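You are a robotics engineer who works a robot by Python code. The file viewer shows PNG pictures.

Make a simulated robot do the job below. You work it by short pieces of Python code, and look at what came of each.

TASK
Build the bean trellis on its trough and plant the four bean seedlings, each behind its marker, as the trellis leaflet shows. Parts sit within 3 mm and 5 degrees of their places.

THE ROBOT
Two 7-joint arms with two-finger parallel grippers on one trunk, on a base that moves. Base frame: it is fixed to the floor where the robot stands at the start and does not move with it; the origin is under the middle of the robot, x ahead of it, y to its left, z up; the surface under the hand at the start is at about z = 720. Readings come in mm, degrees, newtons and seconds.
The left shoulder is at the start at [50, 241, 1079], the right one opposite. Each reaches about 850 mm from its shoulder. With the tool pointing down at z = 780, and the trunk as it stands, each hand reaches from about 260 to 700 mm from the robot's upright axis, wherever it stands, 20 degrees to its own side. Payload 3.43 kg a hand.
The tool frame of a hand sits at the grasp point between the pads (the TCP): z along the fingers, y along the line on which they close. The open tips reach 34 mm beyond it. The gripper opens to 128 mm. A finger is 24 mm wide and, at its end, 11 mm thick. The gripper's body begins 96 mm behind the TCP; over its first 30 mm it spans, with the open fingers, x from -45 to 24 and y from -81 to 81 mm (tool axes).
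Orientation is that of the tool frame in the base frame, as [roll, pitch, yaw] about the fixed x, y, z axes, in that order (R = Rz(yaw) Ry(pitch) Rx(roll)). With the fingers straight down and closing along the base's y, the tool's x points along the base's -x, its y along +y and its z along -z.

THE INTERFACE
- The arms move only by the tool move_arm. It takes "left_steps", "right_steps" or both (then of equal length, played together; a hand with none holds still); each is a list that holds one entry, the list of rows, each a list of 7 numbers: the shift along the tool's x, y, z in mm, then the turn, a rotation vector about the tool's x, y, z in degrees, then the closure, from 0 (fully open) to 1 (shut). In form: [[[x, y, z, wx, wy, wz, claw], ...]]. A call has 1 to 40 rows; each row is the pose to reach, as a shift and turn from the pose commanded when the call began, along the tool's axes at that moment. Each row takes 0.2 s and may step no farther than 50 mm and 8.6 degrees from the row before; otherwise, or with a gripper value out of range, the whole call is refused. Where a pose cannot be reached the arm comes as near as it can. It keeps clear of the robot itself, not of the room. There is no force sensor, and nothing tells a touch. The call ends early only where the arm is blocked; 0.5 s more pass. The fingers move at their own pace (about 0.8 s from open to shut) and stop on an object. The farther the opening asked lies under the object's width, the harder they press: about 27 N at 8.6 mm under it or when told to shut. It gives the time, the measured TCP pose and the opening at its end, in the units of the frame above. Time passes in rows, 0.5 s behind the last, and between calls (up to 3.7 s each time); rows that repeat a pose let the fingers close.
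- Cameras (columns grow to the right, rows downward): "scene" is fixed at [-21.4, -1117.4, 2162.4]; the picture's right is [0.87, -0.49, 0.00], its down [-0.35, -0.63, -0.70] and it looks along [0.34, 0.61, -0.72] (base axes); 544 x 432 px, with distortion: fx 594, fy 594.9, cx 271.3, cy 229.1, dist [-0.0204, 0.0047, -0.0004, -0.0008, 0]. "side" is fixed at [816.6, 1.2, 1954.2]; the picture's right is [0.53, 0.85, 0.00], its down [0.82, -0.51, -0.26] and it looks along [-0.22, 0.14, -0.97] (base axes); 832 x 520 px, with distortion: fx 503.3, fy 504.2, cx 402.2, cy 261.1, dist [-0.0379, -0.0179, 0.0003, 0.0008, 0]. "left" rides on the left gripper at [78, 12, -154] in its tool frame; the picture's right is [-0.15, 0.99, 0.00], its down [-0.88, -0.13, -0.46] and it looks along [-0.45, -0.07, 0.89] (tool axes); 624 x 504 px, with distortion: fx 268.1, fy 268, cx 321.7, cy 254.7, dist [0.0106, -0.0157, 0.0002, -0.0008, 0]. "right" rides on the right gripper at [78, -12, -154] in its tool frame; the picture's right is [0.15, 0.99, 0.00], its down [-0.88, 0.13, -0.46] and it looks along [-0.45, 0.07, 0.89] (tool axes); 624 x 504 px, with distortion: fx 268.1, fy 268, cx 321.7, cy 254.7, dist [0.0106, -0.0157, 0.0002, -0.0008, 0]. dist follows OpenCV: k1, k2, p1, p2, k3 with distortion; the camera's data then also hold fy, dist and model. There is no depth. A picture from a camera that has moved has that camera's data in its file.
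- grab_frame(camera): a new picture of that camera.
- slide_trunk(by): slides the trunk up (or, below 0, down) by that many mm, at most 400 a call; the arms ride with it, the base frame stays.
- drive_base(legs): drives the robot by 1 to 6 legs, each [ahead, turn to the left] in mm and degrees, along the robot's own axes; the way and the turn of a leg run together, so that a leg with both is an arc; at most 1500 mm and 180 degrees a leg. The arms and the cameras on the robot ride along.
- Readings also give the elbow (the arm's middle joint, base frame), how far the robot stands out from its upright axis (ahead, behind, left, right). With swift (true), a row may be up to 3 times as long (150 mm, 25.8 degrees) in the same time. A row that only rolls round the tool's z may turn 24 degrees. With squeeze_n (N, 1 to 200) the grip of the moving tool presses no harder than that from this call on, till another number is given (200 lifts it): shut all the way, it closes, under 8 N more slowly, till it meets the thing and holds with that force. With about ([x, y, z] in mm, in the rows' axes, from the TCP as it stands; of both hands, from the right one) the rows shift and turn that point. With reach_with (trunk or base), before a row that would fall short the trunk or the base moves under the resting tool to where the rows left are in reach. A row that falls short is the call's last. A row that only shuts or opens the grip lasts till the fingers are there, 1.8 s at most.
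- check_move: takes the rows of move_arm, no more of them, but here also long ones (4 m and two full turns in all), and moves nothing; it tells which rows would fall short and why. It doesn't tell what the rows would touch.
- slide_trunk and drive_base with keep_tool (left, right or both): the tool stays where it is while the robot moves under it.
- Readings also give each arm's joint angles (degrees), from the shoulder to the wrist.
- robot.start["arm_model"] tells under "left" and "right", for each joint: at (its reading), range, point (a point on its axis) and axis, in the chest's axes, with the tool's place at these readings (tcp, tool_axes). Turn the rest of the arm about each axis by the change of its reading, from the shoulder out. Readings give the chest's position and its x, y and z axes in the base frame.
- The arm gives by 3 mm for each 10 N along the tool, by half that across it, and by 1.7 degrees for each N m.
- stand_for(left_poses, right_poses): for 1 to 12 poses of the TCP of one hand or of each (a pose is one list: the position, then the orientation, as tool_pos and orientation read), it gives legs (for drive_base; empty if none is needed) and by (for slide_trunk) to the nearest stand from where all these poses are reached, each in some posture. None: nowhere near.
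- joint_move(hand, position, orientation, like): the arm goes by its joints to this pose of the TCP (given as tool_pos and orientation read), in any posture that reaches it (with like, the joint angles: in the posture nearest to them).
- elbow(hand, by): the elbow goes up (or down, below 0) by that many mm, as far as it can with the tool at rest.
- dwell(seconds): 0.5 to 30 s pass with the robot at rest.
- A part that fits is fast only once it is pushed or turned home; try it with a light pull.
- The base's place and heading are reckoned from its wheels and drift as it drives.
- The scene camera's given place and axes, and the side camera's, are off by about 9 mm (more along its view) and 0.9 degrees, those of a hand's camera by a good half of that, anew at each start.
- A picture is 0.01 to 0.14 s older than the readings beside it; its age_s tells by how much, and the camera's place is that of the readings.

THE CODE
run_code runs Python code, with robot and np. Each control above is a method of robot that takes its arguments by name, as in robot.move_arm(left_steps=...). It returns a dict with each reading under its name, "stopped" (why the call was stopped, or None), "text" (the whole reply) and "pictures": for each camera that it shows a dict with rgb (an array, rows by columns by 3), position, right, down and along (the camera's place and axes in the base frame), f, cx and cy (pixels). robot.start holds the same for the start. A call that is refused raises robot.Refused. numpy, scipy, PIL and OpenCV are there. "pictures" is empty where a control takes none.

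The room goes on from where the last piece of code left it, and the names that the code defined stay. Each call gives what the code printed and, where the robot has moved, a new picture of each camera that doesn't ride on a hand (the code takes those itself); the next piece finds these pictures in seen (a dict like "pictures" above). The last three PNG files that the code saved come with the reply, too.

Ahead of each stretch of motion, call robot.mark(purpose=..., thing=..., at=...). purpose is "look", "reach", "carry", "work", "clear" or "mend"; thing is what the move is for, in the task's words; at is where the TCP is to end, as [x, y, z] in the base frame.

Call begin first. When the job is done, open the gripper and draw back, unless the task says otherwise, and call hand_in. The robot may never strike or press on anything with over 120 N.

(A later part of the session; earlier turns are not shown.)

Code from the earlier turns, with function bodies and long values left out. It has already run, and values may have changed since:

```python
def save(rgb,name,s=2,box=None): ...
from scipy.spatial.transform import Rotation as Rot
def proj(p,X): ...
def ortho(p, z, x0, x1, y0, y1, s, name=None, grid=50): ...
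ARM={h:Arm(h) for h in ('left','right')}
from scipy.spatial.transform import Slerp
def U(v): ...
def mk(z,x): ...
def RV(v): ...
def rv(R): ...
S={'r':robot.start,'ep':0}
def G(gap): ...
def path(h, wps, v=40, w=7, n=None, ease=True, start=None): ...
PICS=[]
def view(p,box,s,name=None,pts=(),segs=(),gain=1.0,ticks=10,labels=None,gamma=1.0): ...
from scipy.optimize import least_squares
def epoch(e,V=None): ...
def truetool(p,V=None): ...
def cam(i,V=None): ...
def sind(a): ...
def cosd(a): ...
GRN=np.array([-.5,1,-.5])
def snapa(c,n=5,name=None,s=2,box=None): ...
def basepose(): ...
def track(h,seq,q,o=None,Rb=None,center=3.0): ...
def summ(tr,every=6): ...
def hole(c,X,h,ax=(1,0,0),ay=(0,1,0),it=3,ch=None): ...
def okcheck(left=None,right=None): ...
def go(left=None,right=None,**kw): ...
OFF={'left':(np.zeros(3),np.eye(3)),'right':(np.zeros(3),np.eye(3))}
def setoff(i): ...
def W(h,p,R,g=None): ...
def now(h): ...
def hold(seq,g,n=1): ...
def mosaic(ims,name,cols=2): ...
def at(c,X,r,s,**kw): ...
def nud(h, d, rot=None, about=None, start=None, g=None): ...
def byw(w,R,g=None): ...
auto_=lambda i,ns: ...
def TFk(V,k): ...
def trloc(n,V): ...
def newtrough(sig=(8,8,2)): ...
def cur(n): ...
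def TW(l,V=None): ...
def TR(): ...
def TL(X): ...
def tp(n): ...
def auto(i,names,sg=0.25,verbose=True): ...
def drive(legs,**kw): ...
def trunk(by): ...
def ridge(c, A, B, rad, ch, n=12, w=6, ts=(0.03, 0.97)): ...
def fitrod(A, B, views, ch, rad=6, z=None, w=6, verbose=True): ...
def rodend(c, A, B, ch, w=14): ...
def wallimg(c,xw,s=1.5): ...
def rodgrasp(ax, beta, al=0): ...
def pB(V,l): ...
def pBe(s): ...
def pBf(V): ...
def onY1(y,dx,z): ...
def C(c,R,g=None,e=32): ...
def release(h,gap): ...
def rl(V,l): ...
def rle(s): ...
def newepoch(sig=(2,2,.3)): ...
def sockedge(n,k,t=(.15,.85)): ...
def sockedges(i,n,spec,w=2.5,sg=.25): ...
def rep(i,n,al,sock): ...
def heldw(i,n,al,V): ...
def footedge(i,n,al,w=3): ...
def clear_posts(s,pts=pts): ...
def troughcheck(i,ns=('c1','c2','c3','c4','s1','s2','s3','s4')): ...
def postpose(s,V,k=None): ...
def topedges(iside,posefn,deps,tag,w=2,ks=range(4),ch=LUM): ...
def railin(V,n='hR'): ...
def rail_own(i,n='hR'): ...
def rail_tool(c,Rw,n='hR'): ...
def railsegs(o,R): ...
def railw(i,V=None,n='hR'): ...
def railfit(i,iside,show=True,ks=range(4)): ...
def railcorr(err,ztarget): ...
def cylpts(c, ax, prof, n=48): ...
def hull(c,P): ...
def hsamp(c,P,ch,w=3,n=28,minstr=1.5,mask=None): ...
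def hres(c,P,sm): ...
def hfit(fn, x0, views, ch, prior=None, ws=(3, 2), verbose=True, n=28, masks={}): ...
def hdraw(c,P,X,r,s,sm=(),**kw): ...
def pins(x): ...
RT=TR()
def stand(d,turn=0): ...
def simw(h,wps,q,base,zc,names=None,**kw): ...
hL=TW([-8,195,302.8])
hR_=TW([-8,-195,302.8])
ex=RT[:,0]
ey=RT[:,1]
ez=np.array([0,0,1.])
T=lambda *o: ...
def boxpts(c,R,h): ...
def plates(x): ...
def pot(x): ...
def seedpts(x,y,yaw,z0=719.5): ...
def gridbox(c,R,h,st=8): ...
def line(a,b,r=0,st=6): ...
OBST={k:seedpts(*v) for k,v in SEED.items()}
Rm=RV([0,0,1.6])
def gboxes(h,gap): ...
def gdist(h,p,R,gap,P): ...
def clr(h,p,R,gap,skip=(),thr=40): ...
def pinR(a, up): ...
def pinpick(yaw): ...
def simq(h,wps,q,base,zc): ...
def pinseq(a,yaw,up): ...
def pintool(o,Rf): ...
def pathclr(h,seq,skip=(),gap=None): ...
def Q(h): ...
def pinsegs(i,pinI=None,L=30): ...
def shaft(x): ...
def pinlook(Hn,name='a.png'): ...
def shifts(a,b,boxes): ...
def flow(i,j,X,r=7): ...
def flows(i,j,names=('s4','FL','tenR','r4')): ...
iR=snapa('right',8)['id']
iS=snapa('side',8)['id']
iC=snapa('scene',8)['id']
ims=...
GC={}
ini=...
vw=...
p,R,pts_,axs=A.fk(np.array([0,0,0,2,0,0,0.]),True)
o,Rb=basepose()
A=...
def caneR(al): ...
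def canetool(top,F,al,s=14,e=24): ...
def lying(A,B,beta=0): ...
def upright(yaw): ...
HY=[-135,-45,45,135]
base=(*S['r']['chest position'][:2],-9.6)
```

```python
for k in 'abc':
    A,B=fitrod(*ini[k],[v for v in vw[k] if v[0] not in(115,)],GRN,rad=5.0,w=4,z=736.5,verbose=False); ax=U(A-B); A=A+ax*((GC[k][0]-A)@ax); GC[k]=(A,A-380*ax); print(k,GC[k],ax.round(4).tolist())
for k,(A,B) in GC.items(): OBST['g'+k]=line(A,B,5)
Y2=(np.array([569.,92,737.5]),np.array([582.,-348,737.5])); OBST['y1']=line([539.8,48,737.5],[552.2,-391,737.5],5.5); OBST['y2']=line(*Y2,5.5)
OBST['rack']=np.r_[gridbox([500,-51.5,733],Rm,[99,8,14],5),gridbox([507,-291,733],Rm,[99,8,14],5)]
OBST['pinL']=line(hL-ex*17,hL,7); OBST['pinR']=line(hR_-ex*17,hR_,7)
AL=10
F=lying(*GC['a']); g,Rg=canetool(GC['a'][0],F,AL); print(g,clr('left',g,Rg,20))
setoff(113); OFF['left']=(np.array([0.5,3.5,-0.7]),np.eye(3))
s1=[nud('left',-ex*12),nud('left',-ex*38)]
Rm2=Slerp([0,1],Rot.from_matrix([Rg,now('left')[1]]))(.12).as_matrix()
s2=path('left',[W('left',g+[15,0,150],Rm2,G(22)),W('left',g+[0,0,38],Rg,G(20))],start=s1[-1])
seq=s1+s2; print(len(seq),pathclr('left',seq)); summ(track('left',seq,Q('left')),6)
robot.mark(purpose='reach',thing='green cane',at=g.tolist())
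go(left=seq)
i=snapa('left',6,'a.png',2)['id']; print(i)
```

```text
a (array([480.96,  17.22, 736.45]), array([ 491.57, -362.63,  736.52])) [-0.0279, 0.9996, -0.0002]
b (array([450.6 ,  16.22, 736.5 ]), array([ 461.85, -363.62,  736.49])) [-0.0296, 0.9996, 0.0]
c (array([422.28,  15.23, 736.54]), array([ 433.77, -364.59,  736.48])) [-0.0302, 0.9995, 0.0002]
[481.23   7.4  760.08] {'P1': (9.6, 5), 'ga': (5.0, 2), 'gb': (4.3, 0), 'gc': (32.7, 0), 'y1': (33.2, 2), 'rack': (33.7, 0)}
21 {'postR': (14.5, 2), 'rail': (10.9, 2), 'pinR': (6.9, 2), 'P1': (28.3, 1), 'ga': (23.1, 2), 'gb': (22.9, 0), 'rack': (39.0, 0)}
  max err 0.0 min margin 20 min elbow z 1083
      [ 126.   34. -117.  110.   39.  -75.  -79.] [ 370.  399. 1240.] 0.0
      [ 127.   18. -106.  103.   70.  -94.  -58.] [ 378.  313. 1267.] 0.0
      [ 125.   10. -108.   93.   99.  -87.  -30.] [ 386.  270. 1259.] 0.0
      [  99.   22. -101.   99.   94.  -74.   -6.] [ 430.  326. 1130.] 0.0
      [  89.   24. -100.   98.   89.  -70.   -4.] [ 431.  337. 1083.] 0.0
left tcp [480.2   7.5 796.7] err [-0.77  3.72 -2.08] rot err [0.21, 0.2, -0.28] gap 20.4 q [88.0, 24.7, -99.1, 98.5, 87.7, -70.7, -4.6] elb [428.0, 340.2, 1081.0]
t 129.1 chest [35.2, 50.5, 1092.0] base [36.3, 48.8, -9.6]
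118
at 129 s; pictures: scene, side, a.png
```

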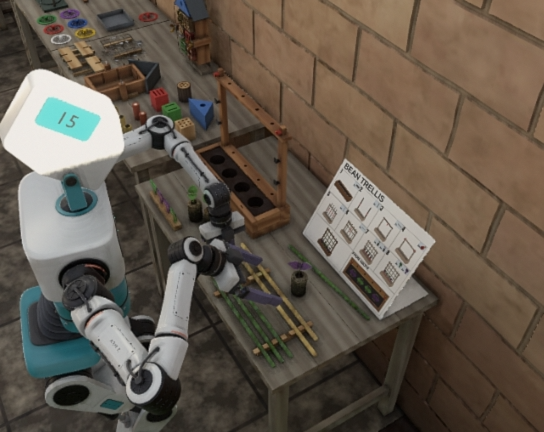

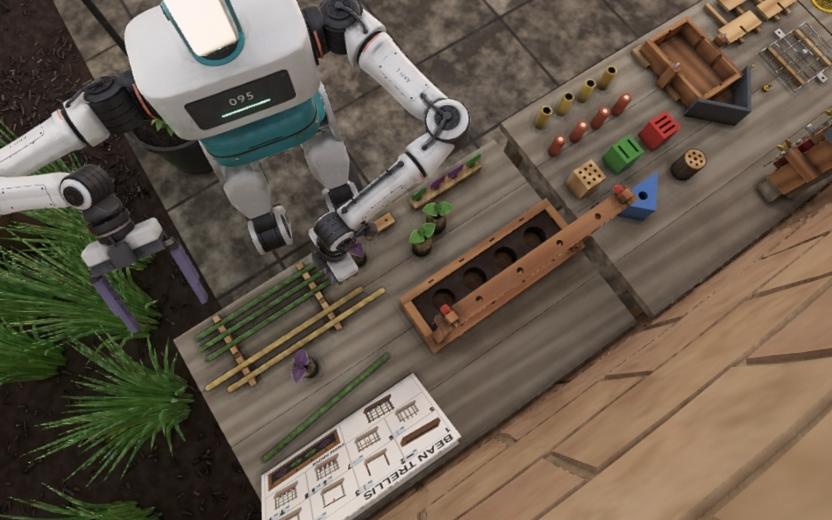

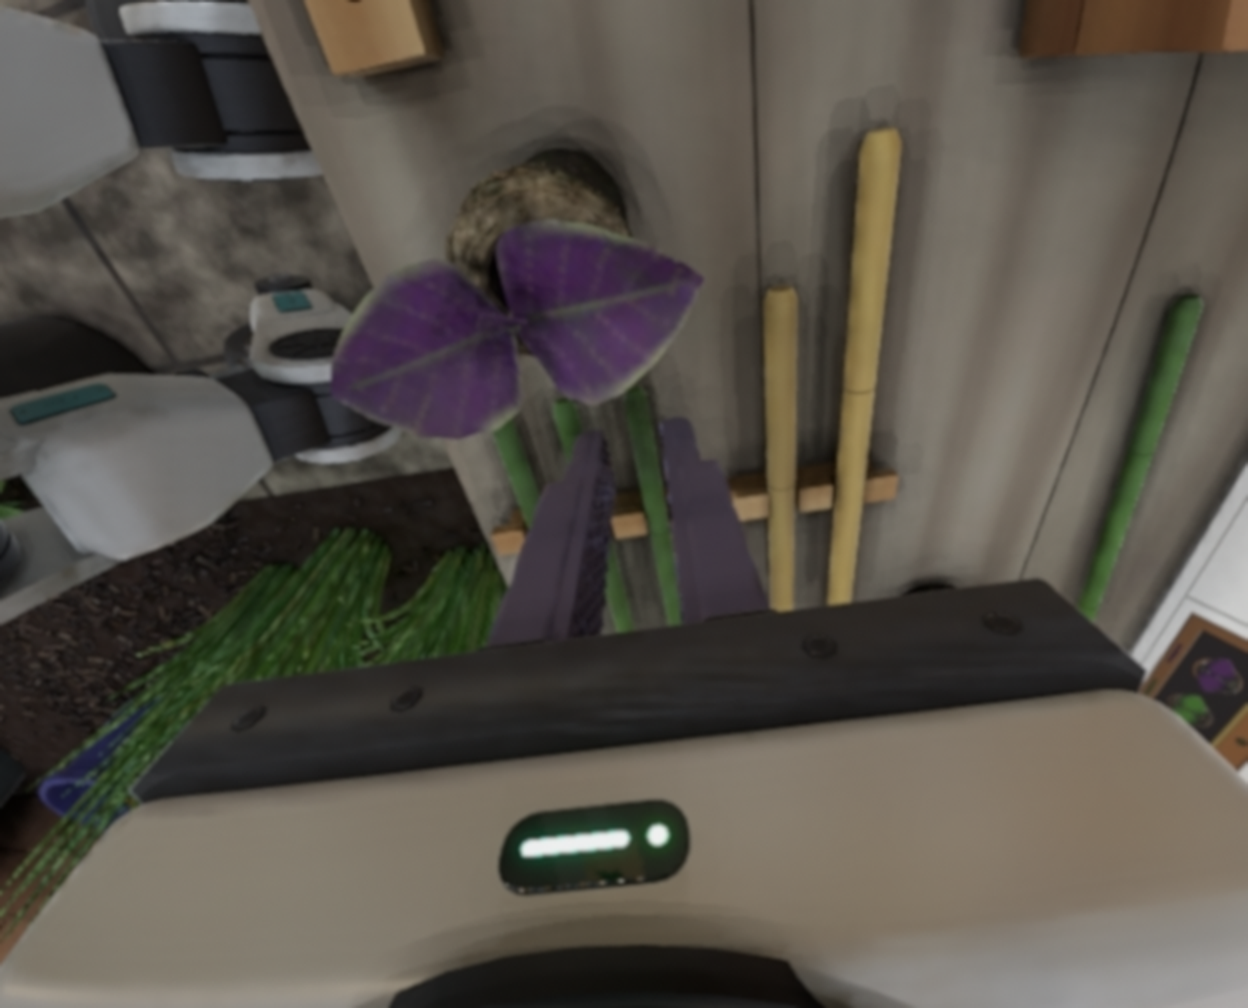

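```python
def lateral(i,A,B,ch=GRN,rad=5,ts=(.03,.4),n=8):
    c=cam(i); ax=U(A-B); sd=np.cross(ax,ez); out=[]
    for t,uv,nn,d in ridge(c,A,B,rad,ch,n=n,w=4,ts=ts):
        X=A+(B-A)*t; out.append((round(t*np.linalg.norm(A-B)),round(float(((uv-proj(c,X))@nn)/((proj(c,X+sd)-proj(c,X))@nn)),2)))
    return out
print(lateral(118,*GC['a']), lateral(118,*GC['d'],ts=(.03,.35)))
print('end b',rodend(cam(118),*GC['b'],GRN),'end d',rodend(cam(118),*GC['d'],GRN))
setoff(118); print(OFF['left'][0],rv(OFF['left'][1]))
```

```text
[(11, 0.18), (31, 0.58), (52, 0.38), (72, 0.41), (92, 0.21), (112, -0.36), (132, -0.52), (152, -0.66)] [(11, -0.56), (29, -0.64), (46, -0.49), (64, -0.49), (81, -0.33), (98, -0.41), (116, -0.43), (133, -0.27)]
end b [450.61  15.97 736.5 ] end d [710.08  19.6  726.53]
[-0.49  3.71 -2.72] [ 0.24  0.19 -0.24]
at 129 s; pictures: none, as the robot has not moved
```

```python
OFF['left']=(np.array([-.3,3.7,-2.0]),OFF['left'][1])
def grab(g,Rg,gap,v=16):
    seq=path('left',[W('left',g,Rg,G(gap))],v=v); go(left=hold(hold(seq,G(gap)),1.0))
    i=snapa('left',5)['id']; t,R=truetool(PICS[i]); print(i,'tool error',t-g,rv(R@Rg.T)); return i,t,R
i,t,R=grab(g+[0.3,0,0],Rg,19); save(PICS[i]['rgb'],'a.png',2)
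def inhand(t,R,A,B):
    a=R.T@(A-t); d=R.T@U(B-A); print('top in hand',a,'dir',d,'tilt',np.degrees(np.arctan2(d[2],-d[0])).round(2),'skew',np.degrees(d[1]).round(2)); a[1]=0; d[1]=0; return a,U(d)
HC=inhand(t,R,*GC['a'])
```

```text
left tcp [482.1   9.1 759.6] err [ 0.03  5.52 -2.48] rot err [0.05, 0.19, -0.28] gap 8.7 q [84.1, 24.5, -100.8, 97.1, 83.7, -67.4, -4.6] elb [429.2, 338.3, 1061.5]
t 130.9 chest [35.3, 50.5, 1091.9] base [36.3, 48.8, -9.6]
119 tool error [ 0.09  1.69 -0.94] [-0.17 -0.03  0.03]
top in hand [12.03 -0.44 20.9 ] dir [-0.98 -0.    0.18] tilt 10.17 skew -0.03
at 131 s; pictures: scene, side, a.png
```

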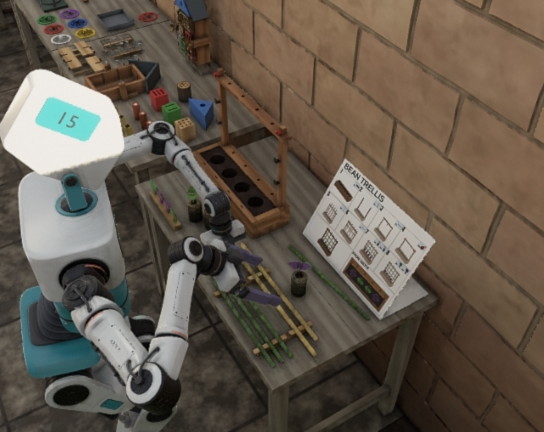

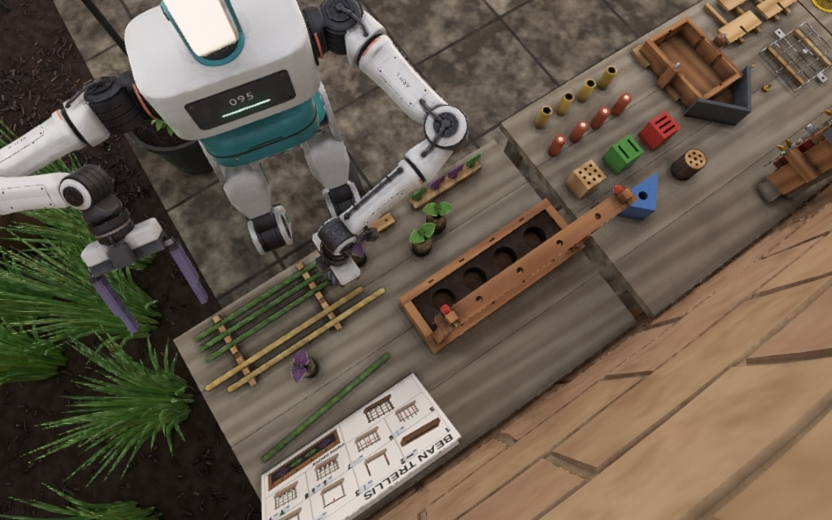

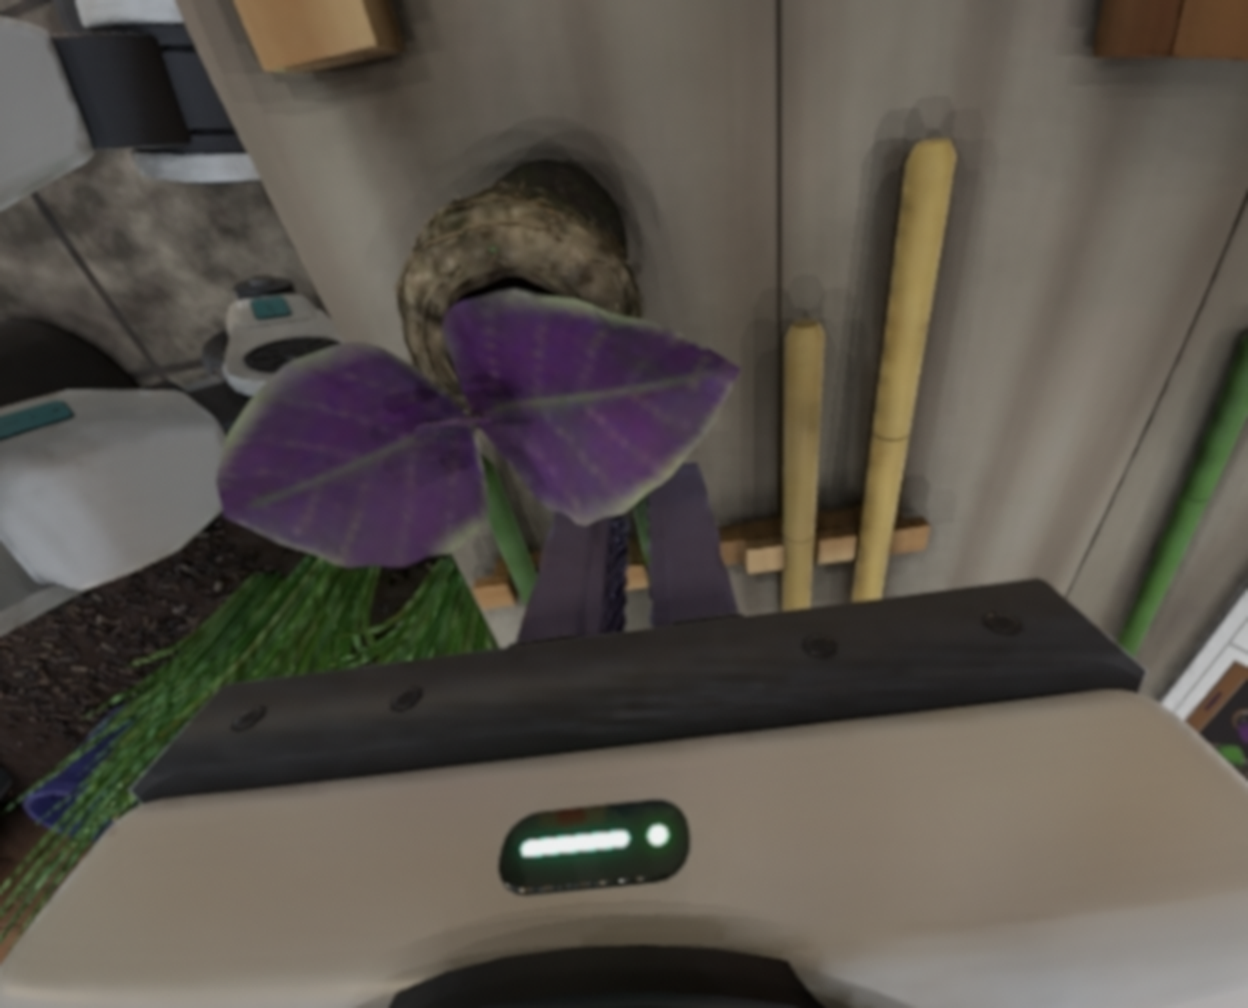

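```python
def caneW(i,H=None):
    a,d=H or HC; t,R=truetool(PICS[i]); return t+R@a,t+R@(a+380*d)
def handfor(top,F,H=None):
    # tool pose that puts the held cane's top at `top`, along the frame F (x toward the top end)
    a,d=H or HC; Fh=np.column_stack([-d,[0,1,0],np.cross(-d,[0,1,0])]); R=F@Fh.T; return top-R@a,R
robot.mark(purpose='carry',thing='green cane',at=handfor(TW([0,HY[0],330]),upright(12))[0].tolist())
go(left=path('left',[nud('left',[0,0,20]),nud('left',[0,-3,65])],v=25))
i=snapa('left',3)['id']; j=snapa('side',5)['id']; k=snapa('scene',5)['id']
A,B=caneW(i); print(A,B); A2,B2=fitrod(A,B,[(j,(.25,.97)),(k,(.25,.97))],GRN,rad=5,w=5); print(A2-A,B2-B)
mosaic([at(cam(j),(A+B)/2,100,4,segs=[[A,B]]),at(cam(k),(A+B)/2,80,5,segs=[[A,B]])],'a.png',2)
```

```text
left tcp [482.3   5.9 824.4] err [ 0.21  5.32 -2.68] rot err [0.05, 0.19, -0.28] gap 8.7 q [91.3, 25.1, -97.3, 99.3, 90.8, -72.9, -4.3] elb [426.3, 342.8, 1093.2]
t 132.2 chest [34.5, 49.5, 1090.1] base [36.3, 48.8, -9.6]
[481.72  13.53 802.47] [ 492.47 -366.32  803.05]
   view 121 11 res 0.98 dia 8.9
   view 122 9 res 0.31 dia 10.3
[0.42 0.   4.56] [ 0.01 -0.   -2.57]
at 132 s; pictures: scene, side, a.png
```

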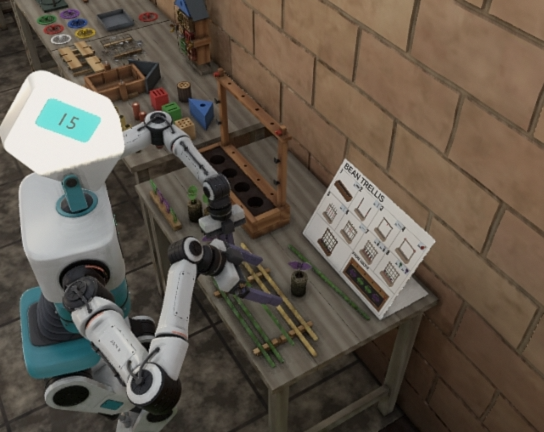

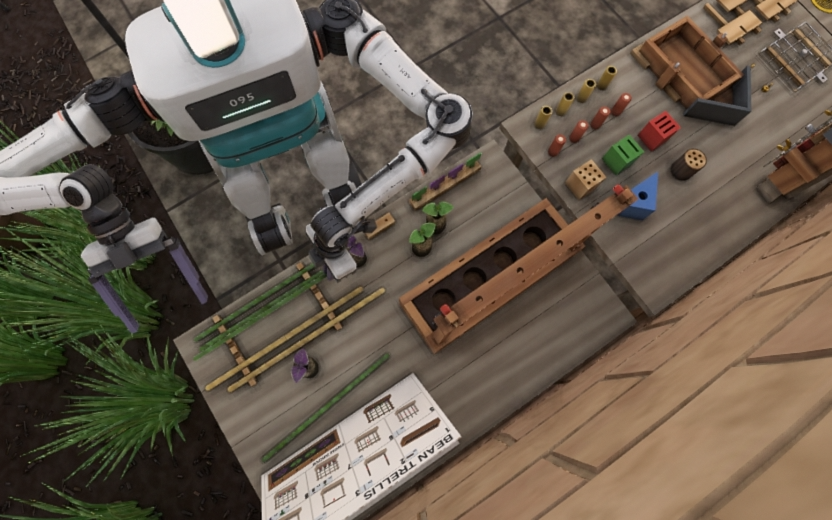

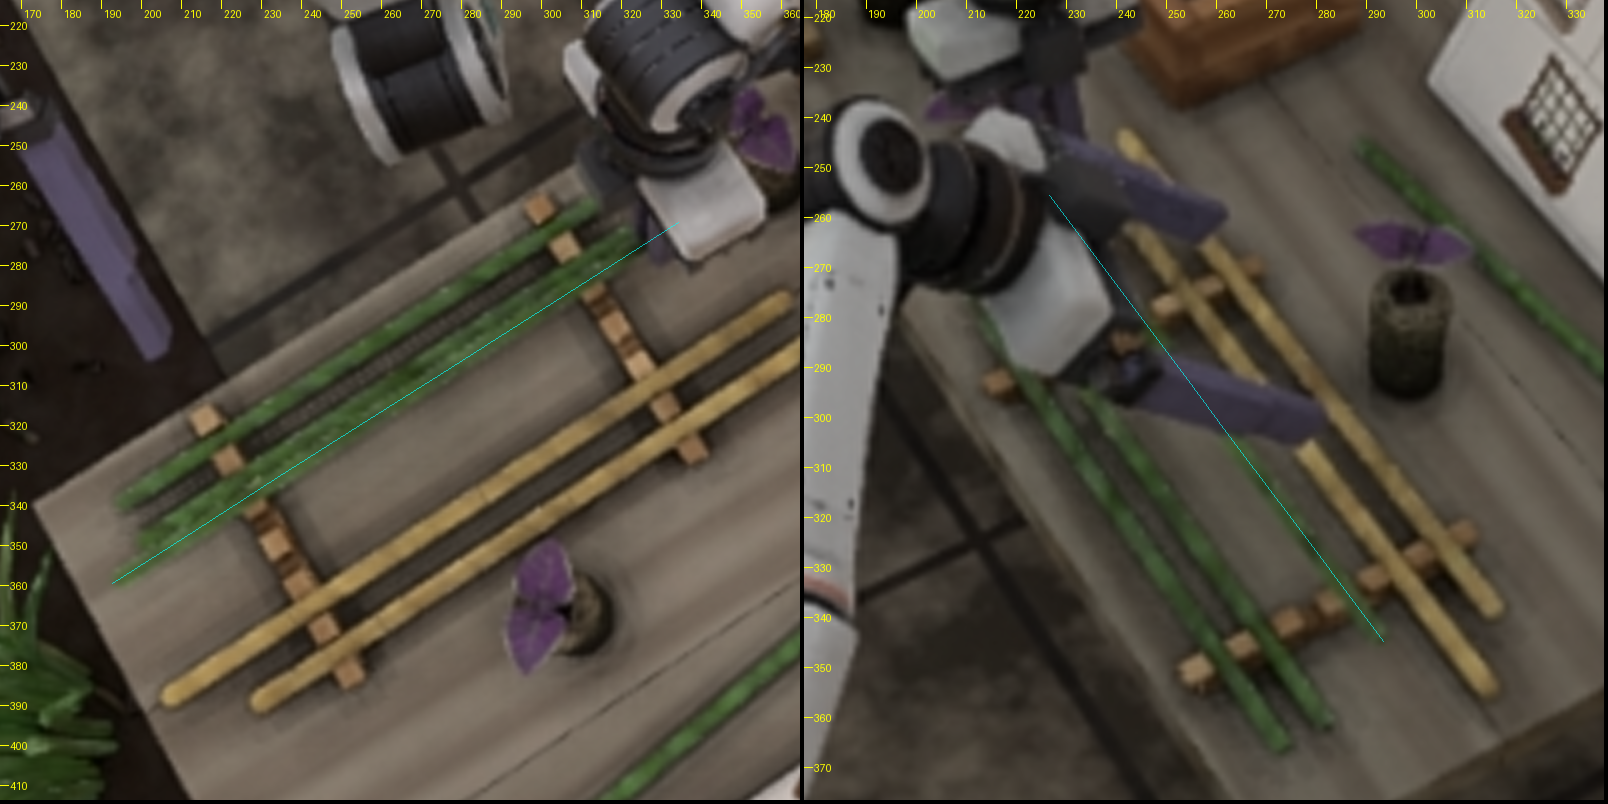

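```python
def swingpath(top0,F0,M,Fu,hole_,dz=12,H=None,pre=55):
    x0=F0[:,0]; axis=U(np.cross(x0,ez)); ang=np.degrees(np.arccos(x0@ez)); tw=rv((RV(axis*ang)@F0).T@Fu)[0]; wps=[]
    for t in np.linspace(0,1,7)[1:]:
        F=RV(axis*ang*t)@F0@RV([tw*t,0,0]); wps.append(W('left',*handfor(top0+(np.array(M)-top0)*t,F,H)))
    end=hole_+ez*(380+dz)
    wps+=[W('left',*handfor(end-ex*pre+ez*8,Fu,H)),W('left',*handfor(end,Fu,H))]
    return wps
def rodclr(seq,skip=(),H=None,L=380,rad=5):
    a,d=H or HC; te,Re=epoch(S['ep']); m={}
    for p,R,g_ in seq:
        A=Re@(p+R@a)+te+OFF['left'][0]; D=Re@R@d
        for n,P in OBST.items():
            if n in skip: continue
            s=np.clip((P-A)@D,0,L); dd=np.linalg.norm(P-A-s[:,None]*D,axis=1).min()-rad
            if dd<45 and dd<m.get(n,99): m[n]=round(float(dd),1)
    return m
def curF(H=None):
    a,d=H or HC; p,R=now('left'); Fh=np.column_stack([-d,[0,1,0],np.cross(-d,[0,1,0])]); return p+R@a,R@Fh
OBST.pop('ga'); YAW=12
setoff(120); top0,F0=curF(); OFF['left']=(np.array([0.5,3.5,-1.5]),np.eye(3))
h1=TW([0,HY[0],291.5])
seq=path('left',swingpath(top0,F0,[560,90,1300],upright(YAW),h1)); print(len(seq),pathclr('left',seq,gap=10),rodclr(seq)); summ(track('left',seq,Q('left')),4); print(okcheck(seq))
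```

```text
26 {'P1': (37.9, 0)} {'P1': 36.1, 'rack': 26.8, 'y1': 38.7, 'rail': 7.0}
  max err 0.2 min margin 14 min elbow z 1110
      [ 94.  22. -97.  99.  90. -76.  -2.] [ 431.  327. 1110.] 0.0
      [ 117.    8. -105.   96.   96.  -92.   -2.] [ 403.  256. 1227.] 0.0
      [ 136.   -2. -112.   94.   98.  -99.  -17.] [ 338.  213. 1306.] 0.2
      [ 151.   -2. -117.  100.   92.  -98.  -41.] [ 274.  226. 1358.] 0.0
      [ 156.   13. -111.  105.   75.  -96.  -75.] [ 263.  307. 1367.] 0.0
      [ 154.   21. -104.   82.   68.  -91. -109.] [ 274.  349. 1353.] 0.0
      [ 142.   13.  -97.   45.   60.  -78. -133.] [ 322.  297. 1329.] 0.0
      [ 139.   11.  -95.   40.   58.  -76. -135.] [ 331.  285. 1322.] 0.2
True
at 132 s; pictures: scene, side
```

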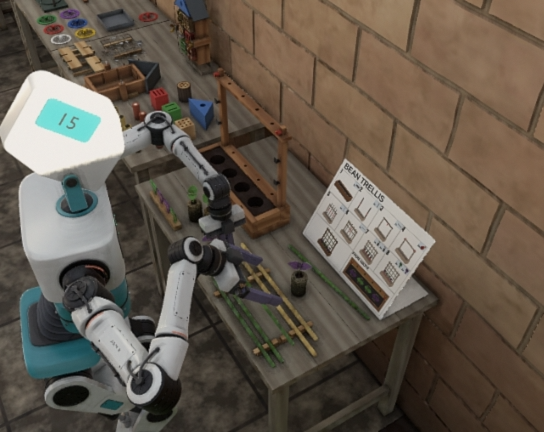

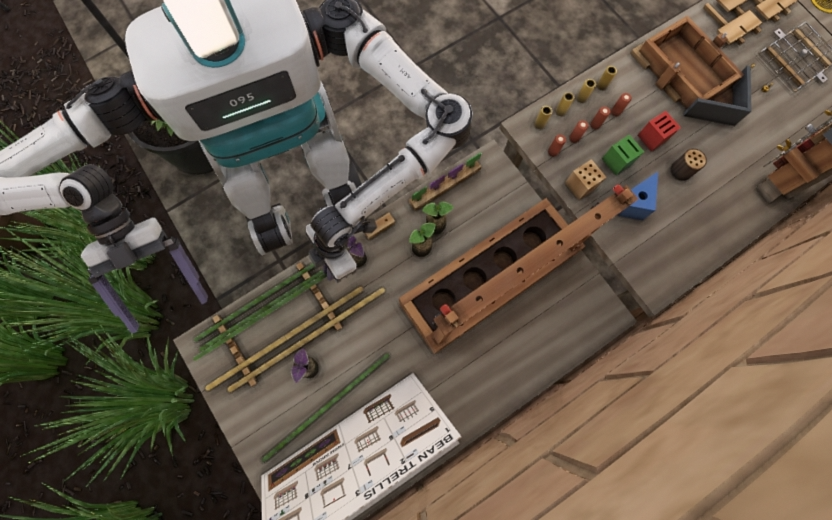

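```python
go(left=seq)
def look4(n=8): return [snapa(c,n)['id'] for c in('left','side','scene','right')]
i,j,k,r_=look4(); print(i,j,k,r_)
A,B=caneW(i); print('top',TL(A),'tip',TL(B))
RH=[]
for y in HY:
    X=TW([0,y,291.5]); r=hole(cam(116),X,11); RH.append(r[0]); print('rail hole',TL(r[0]),'dia %.1f'%(2*np.sqrt(r[1]/np.pi)),r[2],'%.2f'%r[3])
def canepts(A,B): return [cylpts(B,A-B,[(0,3.2),(4,5),(120,5)])]
mosaic([hdraw(cam(j),canepts(A,B),B,22,18,gamma=.8,pts=[h1]),hdraw(cam(k),canepts(A,B),B,16,25,gamma=.8,pts=[h1])],'a.png',2); save(PICS[i]['rgb'],'b.png',2)
```

```text
left tcp [ 723.8  192.2 1475.5] err [ 1.59  4.67 -1.09] rot err [0.0, -0.08, 0.01] gap 8.7 q [142.0, 11.3, -104.0, 40.3, 65.3, -72.6, -133.2] elb [325.5, 283.8, 1331.9]
t 138.0 chest [34.4, 49.4, 1090.6] base [36.3, 48.8, -9.6]
123 124 125 126
top [   1.44 -135.36  683.93] tip [   2.02 -135.01  303.94]
rail hole [  -2.06 -134.08  291.5 ] dia 9.6 False 0.80
rail hole [ -1.68 -43.89 291.5 ] dia 10.3 False 0.79
rail hole [ -0.93  46.3  291.5 ] dia 10.7 False 0.81
rail hole [ -0.17 135.81 291.5 ] dia 11.8 False 0.72
at 138 s; pictures: scene, side, a.png, b.png
```

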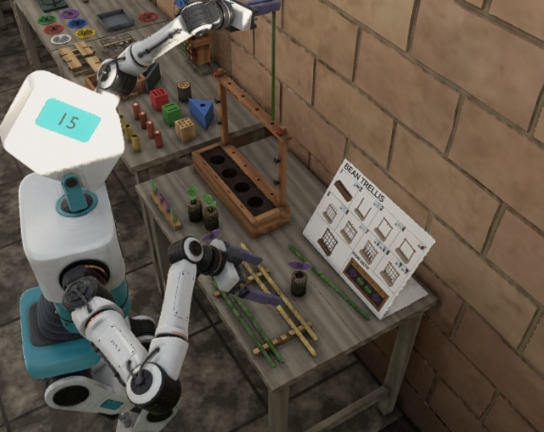

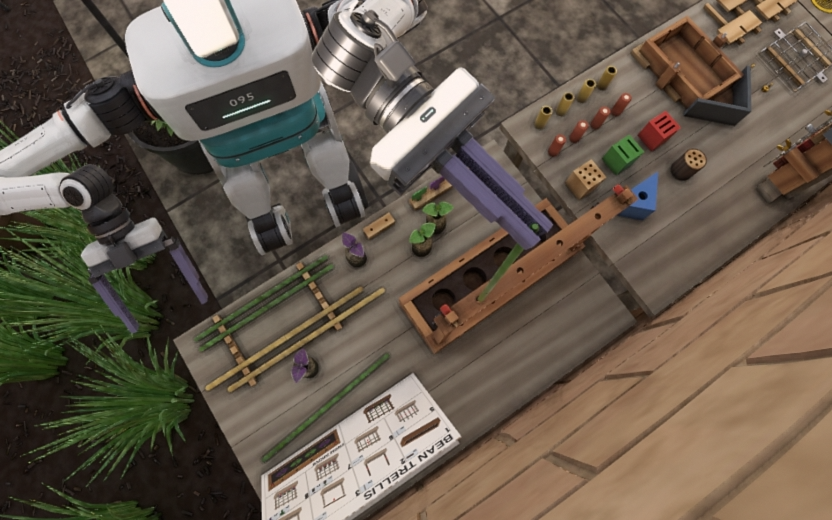

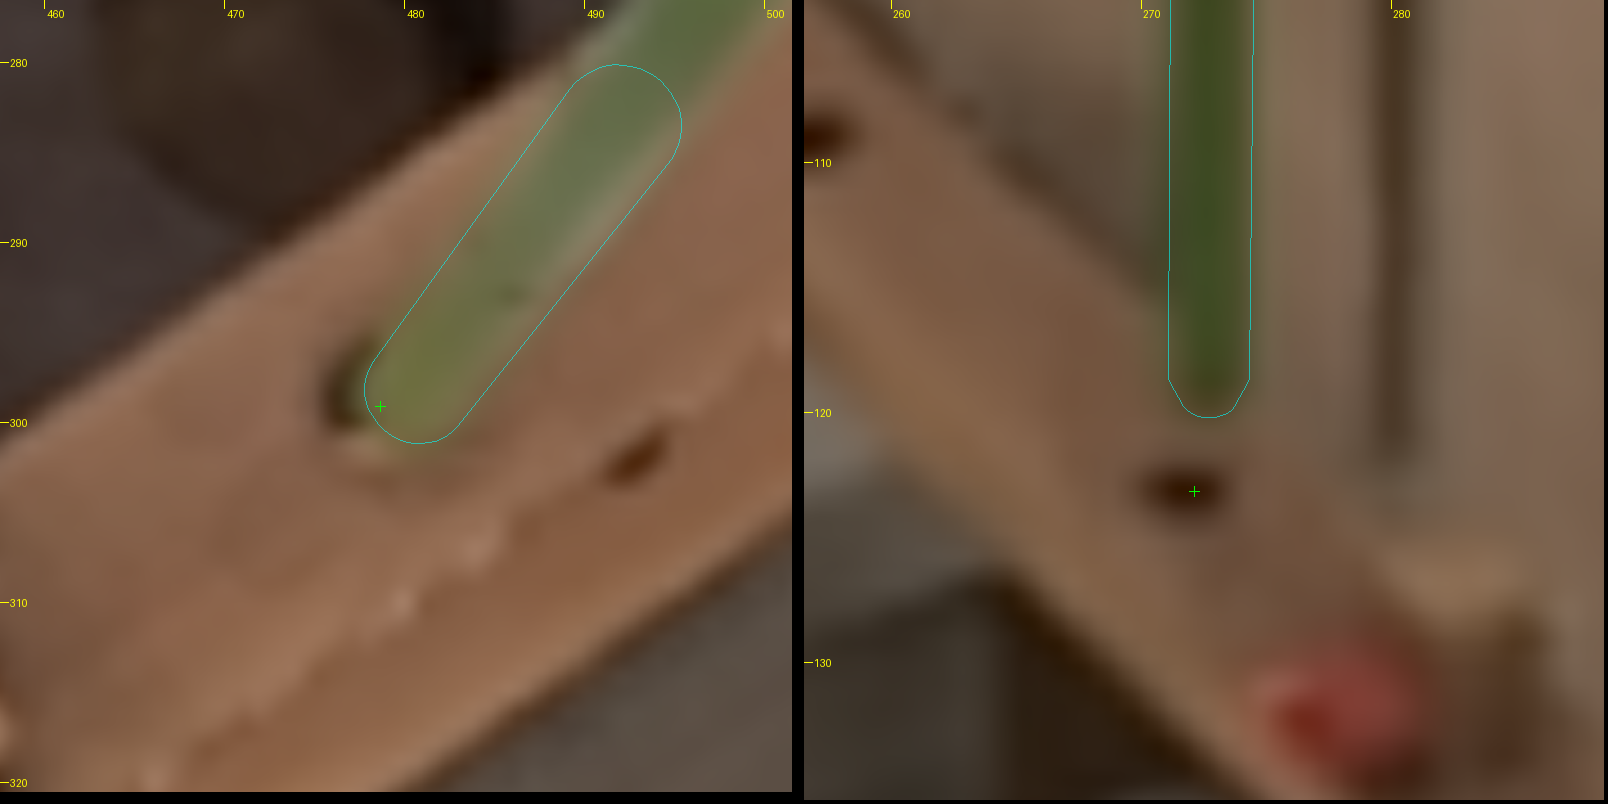

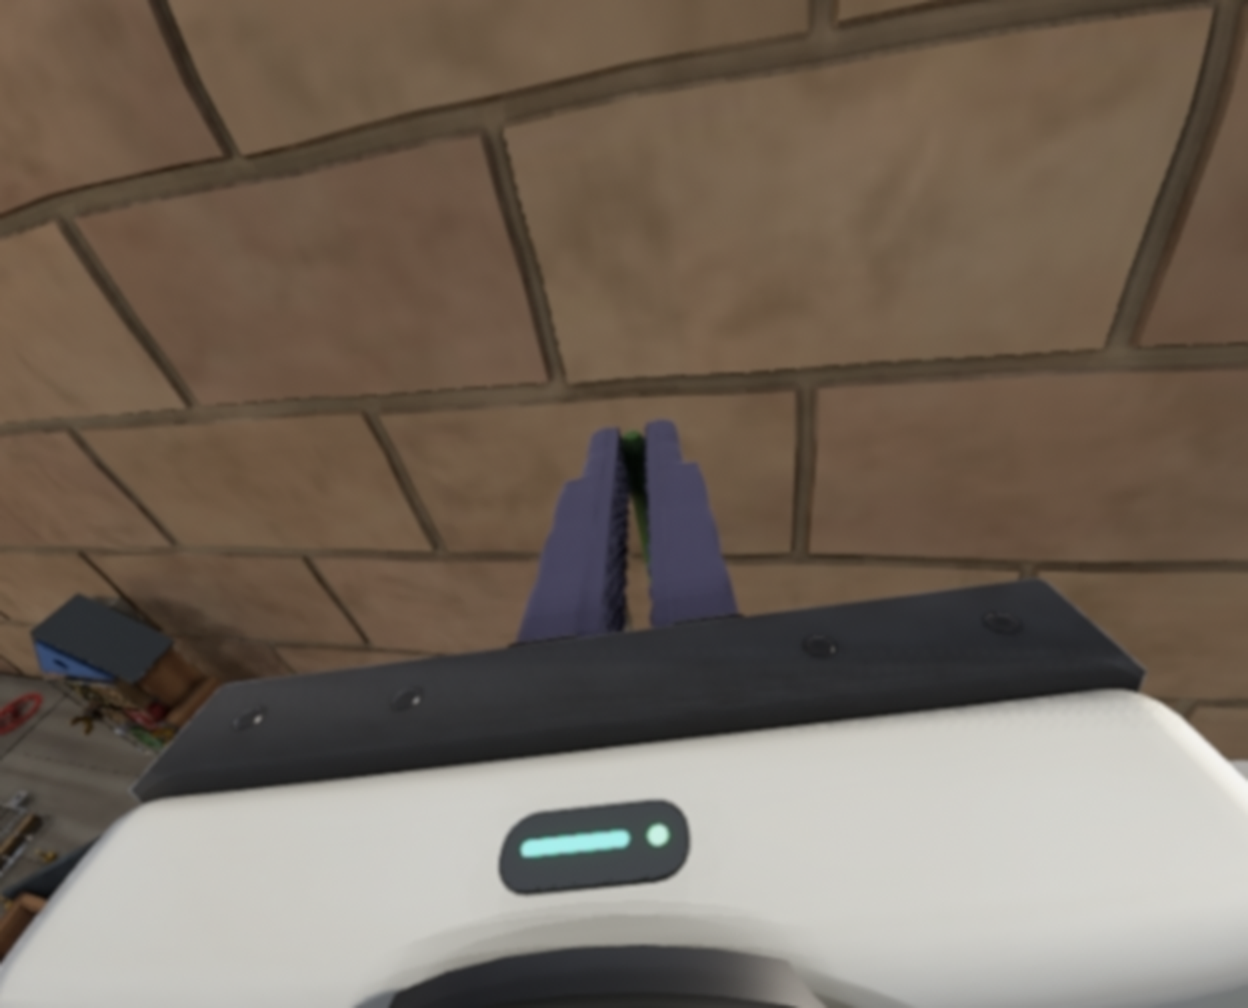

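```python
for pid in (103,83,125,117):
    o=[]
    for y in HY:
        r=hole(cam(pid),TW([0,y,291.5]),13)
        if r and not r[2] and r[3]>.4: o.append((TL(r[0])[:2].round(1).tolist(),round(2*np.sqrt(r[1]/np.pi),1)))
    print(pid,o)
GR=np.array([-1,1.,0])
def canefit(i,views,H=None,show=True,ch=GR):
    A0,B0=caneW(i,H); x=np.zeros(4); mv=lambda x:(A0+x[0]*ex+x[1]*ey,B0+x[2]*ex+x[3]*ey)
    for w in(3,1.5):
        A,B=mv(x); sm=[(cam(p),ridge(cam(p),A,B,5,ch,n=24,w=w,ts=ts)) for p,ts in views]
        def res(x):
            a,b=mv(x); return np.r_[[((proj(c,a+(b-a)*t)-uv)@nn)/.25/np.sqrt(len(s)/3) for c,s in sm for t,uv,nn,_ in s],x[:2]/.7,(x[2:]-x[:2])/1.5]
        x=least_squares(res,x,loss='soft_l1',f_scale=.5).x
    A,B=mv(x)
    if show:
        for c,s in sm:
            r=np.array([((proj(c,A+(B-A)*t)-uv)@nn) for t,uv,nn,_ in s]); print('   view',c['id'],len(s),'res %.2f %.2f'%((r.mean(),r.std()) if len(s) else (0,0)),'dia %.1f'%(np.median([k[3] for k in s]) if s else 0))
        print('   shift',x,'top',TL(A),'tip',TL(B))
    return A,B
A,B=canefit(123,[(124,(.35,.97)),(125,(.15,.98))])
A,B=canefit(123,[(124,(.35,.97)),(125,(.15,.98))],ch=GRN)
c=cam(124)
mosaic([at(c,TW([0,0,291.5]),110,8,segs=[[TW([s*17,-220,291.5]),TW([s*17,220,291.5])] for s in(-1,1)]+[[TW([6*cosd(a),y+6*sind(a),291.5]) for a in range(0,361,30)] for y in HY])],'a.png',1)
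```

```text
103 [([1.9, -133.7], np.float64(11.3)), ([1.8, -43.5], np.float64(11.7)), ([1.9, 46.5], np.float64(11.8))]
83 [([1.3, -45.1], np.float64(11.7)), ([1.3, 45.3], np.float64(11.8)), ([0.9, 135.7], np.float64(11.5))]
125 [([-0.8, -134.5], np.float64(12.1)), ([-0.8, -44.5], np.float64(12.5)), ([-0.0, 45.2], np.float64(12.1)), ([-0.7, 134.8], np.float64(12.0))]
117 [([-0.0, -133.4], np.float64(11.9)), ([-0.8, -44.4], np.float64(12.5)), ([-0.1, 45.2], np.float64(12.2)), ([-0.7, 134.7], np.float64(11.9))]
   view 124 24 res -0.00 0.12 dia 9.8
   view 125 24 res -0.02 0.05 dia 10.3
   shift [-0.6   0.05 -0.57  0.16] top [   0.84 -135.31  683.93] tip [   1.44 -134.85  303.94]
   view 124 24 res -0.01 0.07 dia 9.7
   view 125 24 res -0.02 0.08 dia 10.2
   shift [-0.65  0.06 -0.63  0.11] top [   0.79 -135.29  683.93] tip [   1.38 -134.9   303.94]
at 138 s; pictures: a.png
```

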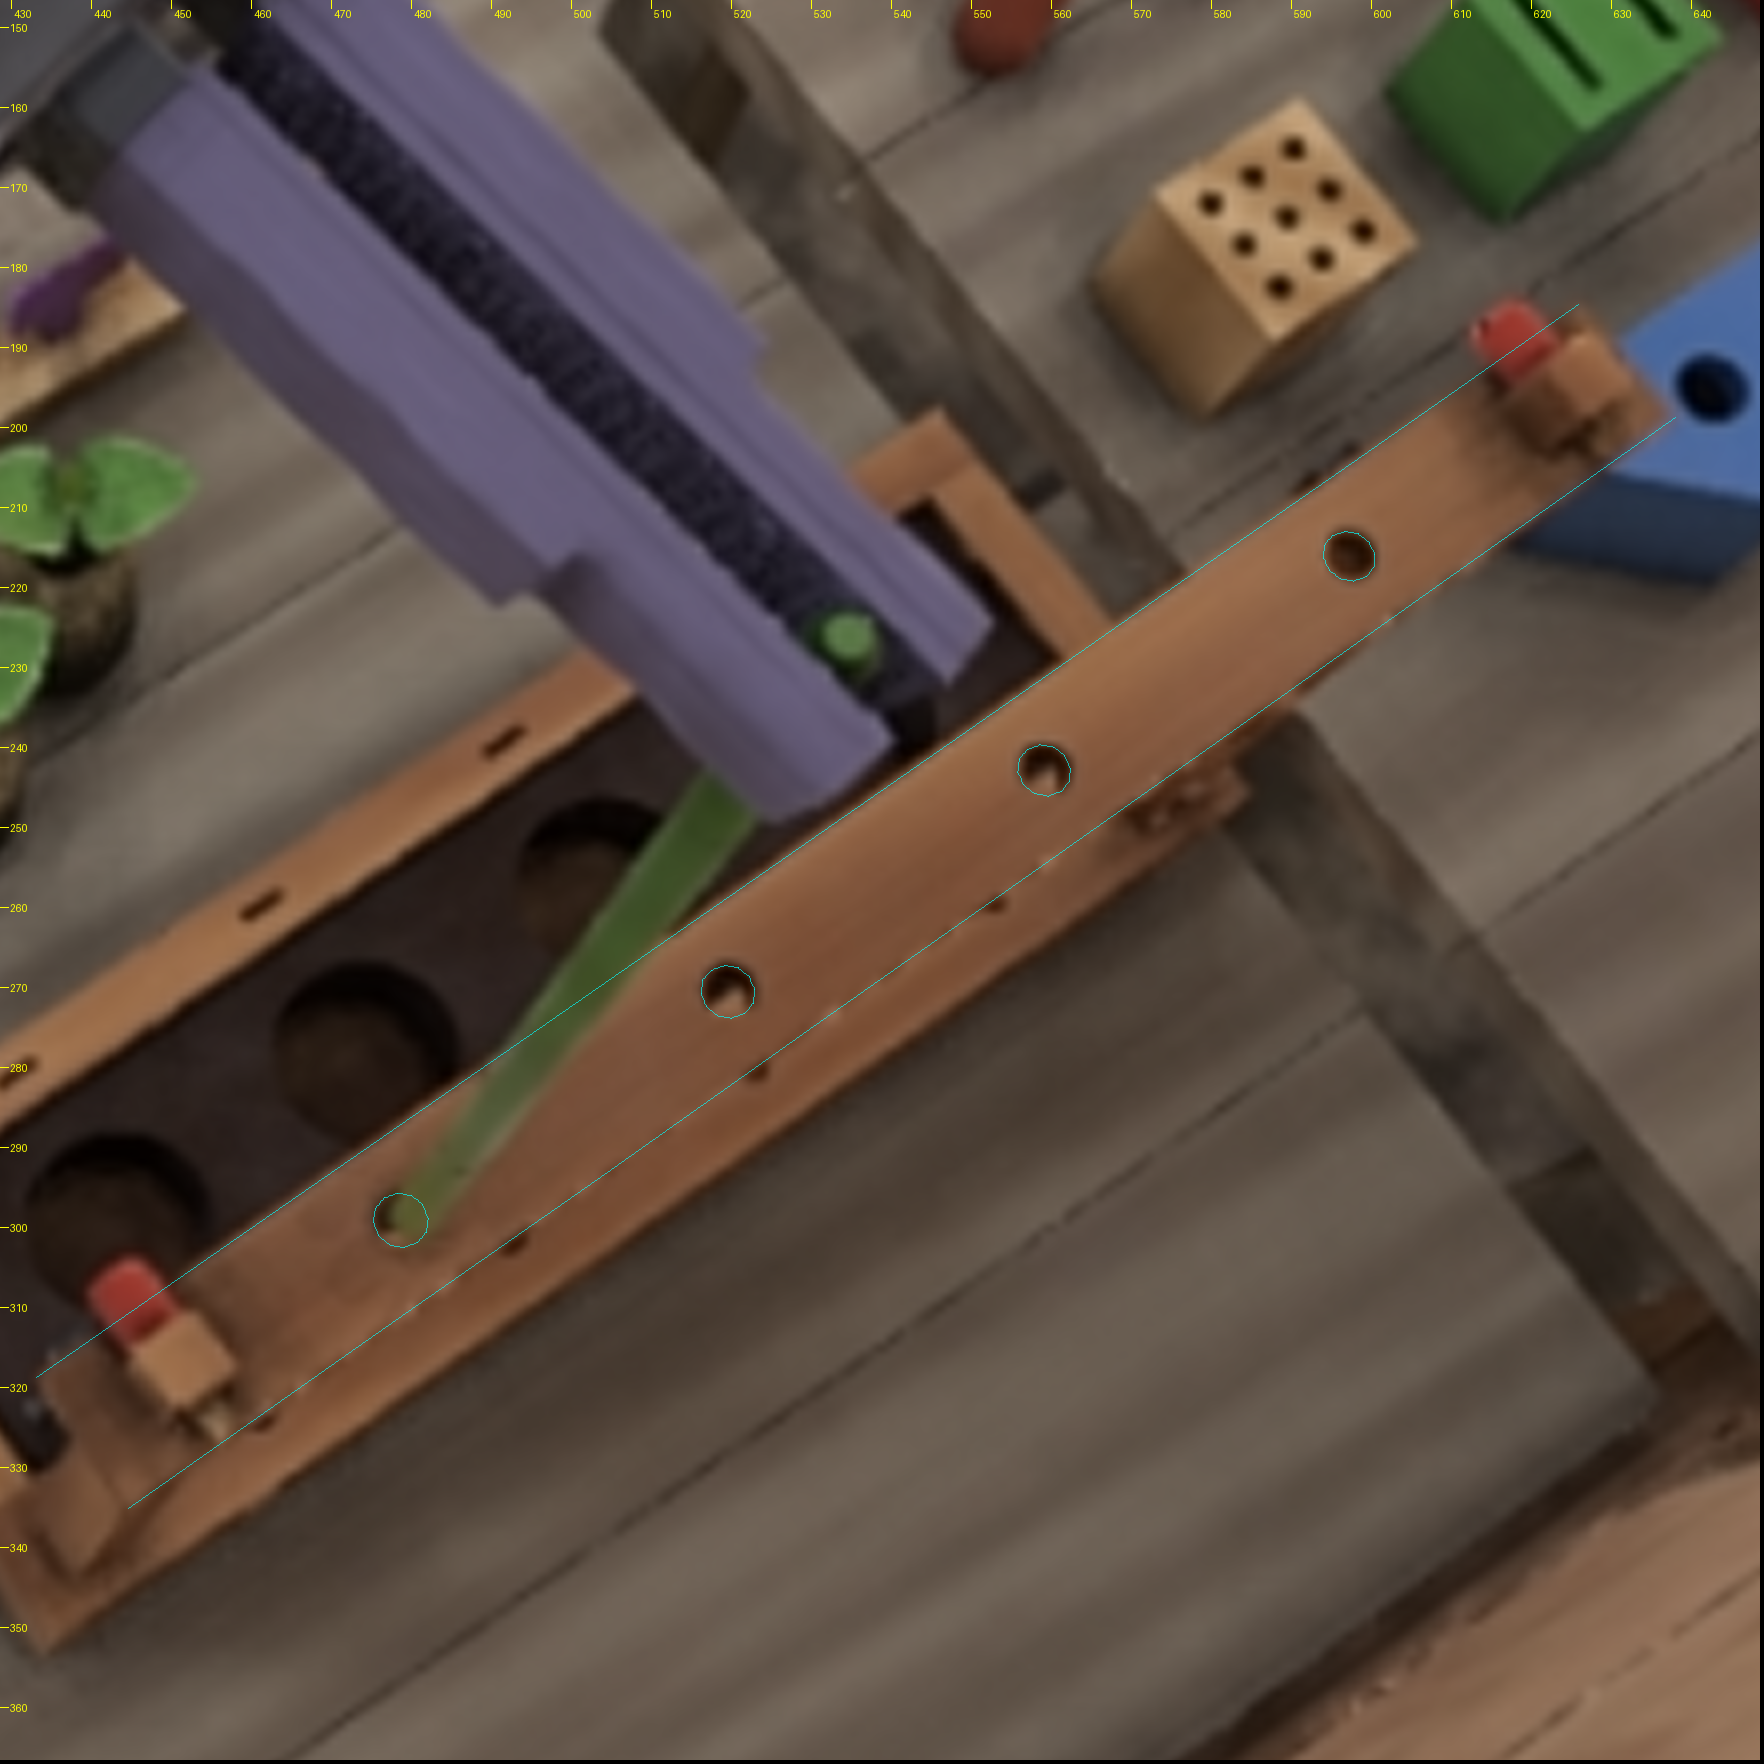

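```python
a=nud('left',RT@[-1.9,.3,-7]); b=nud('left',RT@[-1.9,.3,-20])
go(left=[a]+path('left',[b],n=3,start=a,ease=False))
i,j,k=[snapa(c,6)['id'] for c in('left','side','scene')]; print(i,j,k)
A,B=canefit(i,[(j,(.35,.9)),(k,(.15,.92))]); flows(124,j,('tenR','r4'))
mosaic([hdraw(cam(j),canepts(A,B),B,22,18,gamma=.8,pts=[h1]),hdraw(cam(k),canepts(A,B),B,16,25,gamma=.8,pts=[h1]),view(cam(123),(300,205,335,245),15,gamma=.7),view(cam(i),(300,205,335,245),15,gamma=.7)],'a.png',2)
```

```text
left tcp [ 721.1  190.3 1454.8] err [ 0.8   2.56 -1.79] rot err [0.04, -0.07, -0.1] gap 8.7 q [143.3, 15.4, -107.4, 50.1, 65.7, -73.0, -126.9] elb [321.2, 308.4, 1332.3]
t 139.2 chest [34.0, 49.3, 1089.7] base [36.3, 48.8, -9.6]
127 128 129
   view 128 24 res 0.01 0.11 dia 9.5
   view 129 24 res -0.05 0.07 dia 10.1
   shift [-0.72  0.31 -0.32  1.15] top [  -1.87 -135.62  663.21] tip [  -1.04 -134.61  283.21]
   tenR [0.06 0.  ] 0.07 mm along x 0.1
   r4 [-0.01  0.02] 0.02 mm along x 0.0
at 139 s; pictures: scene, side, a.png
```

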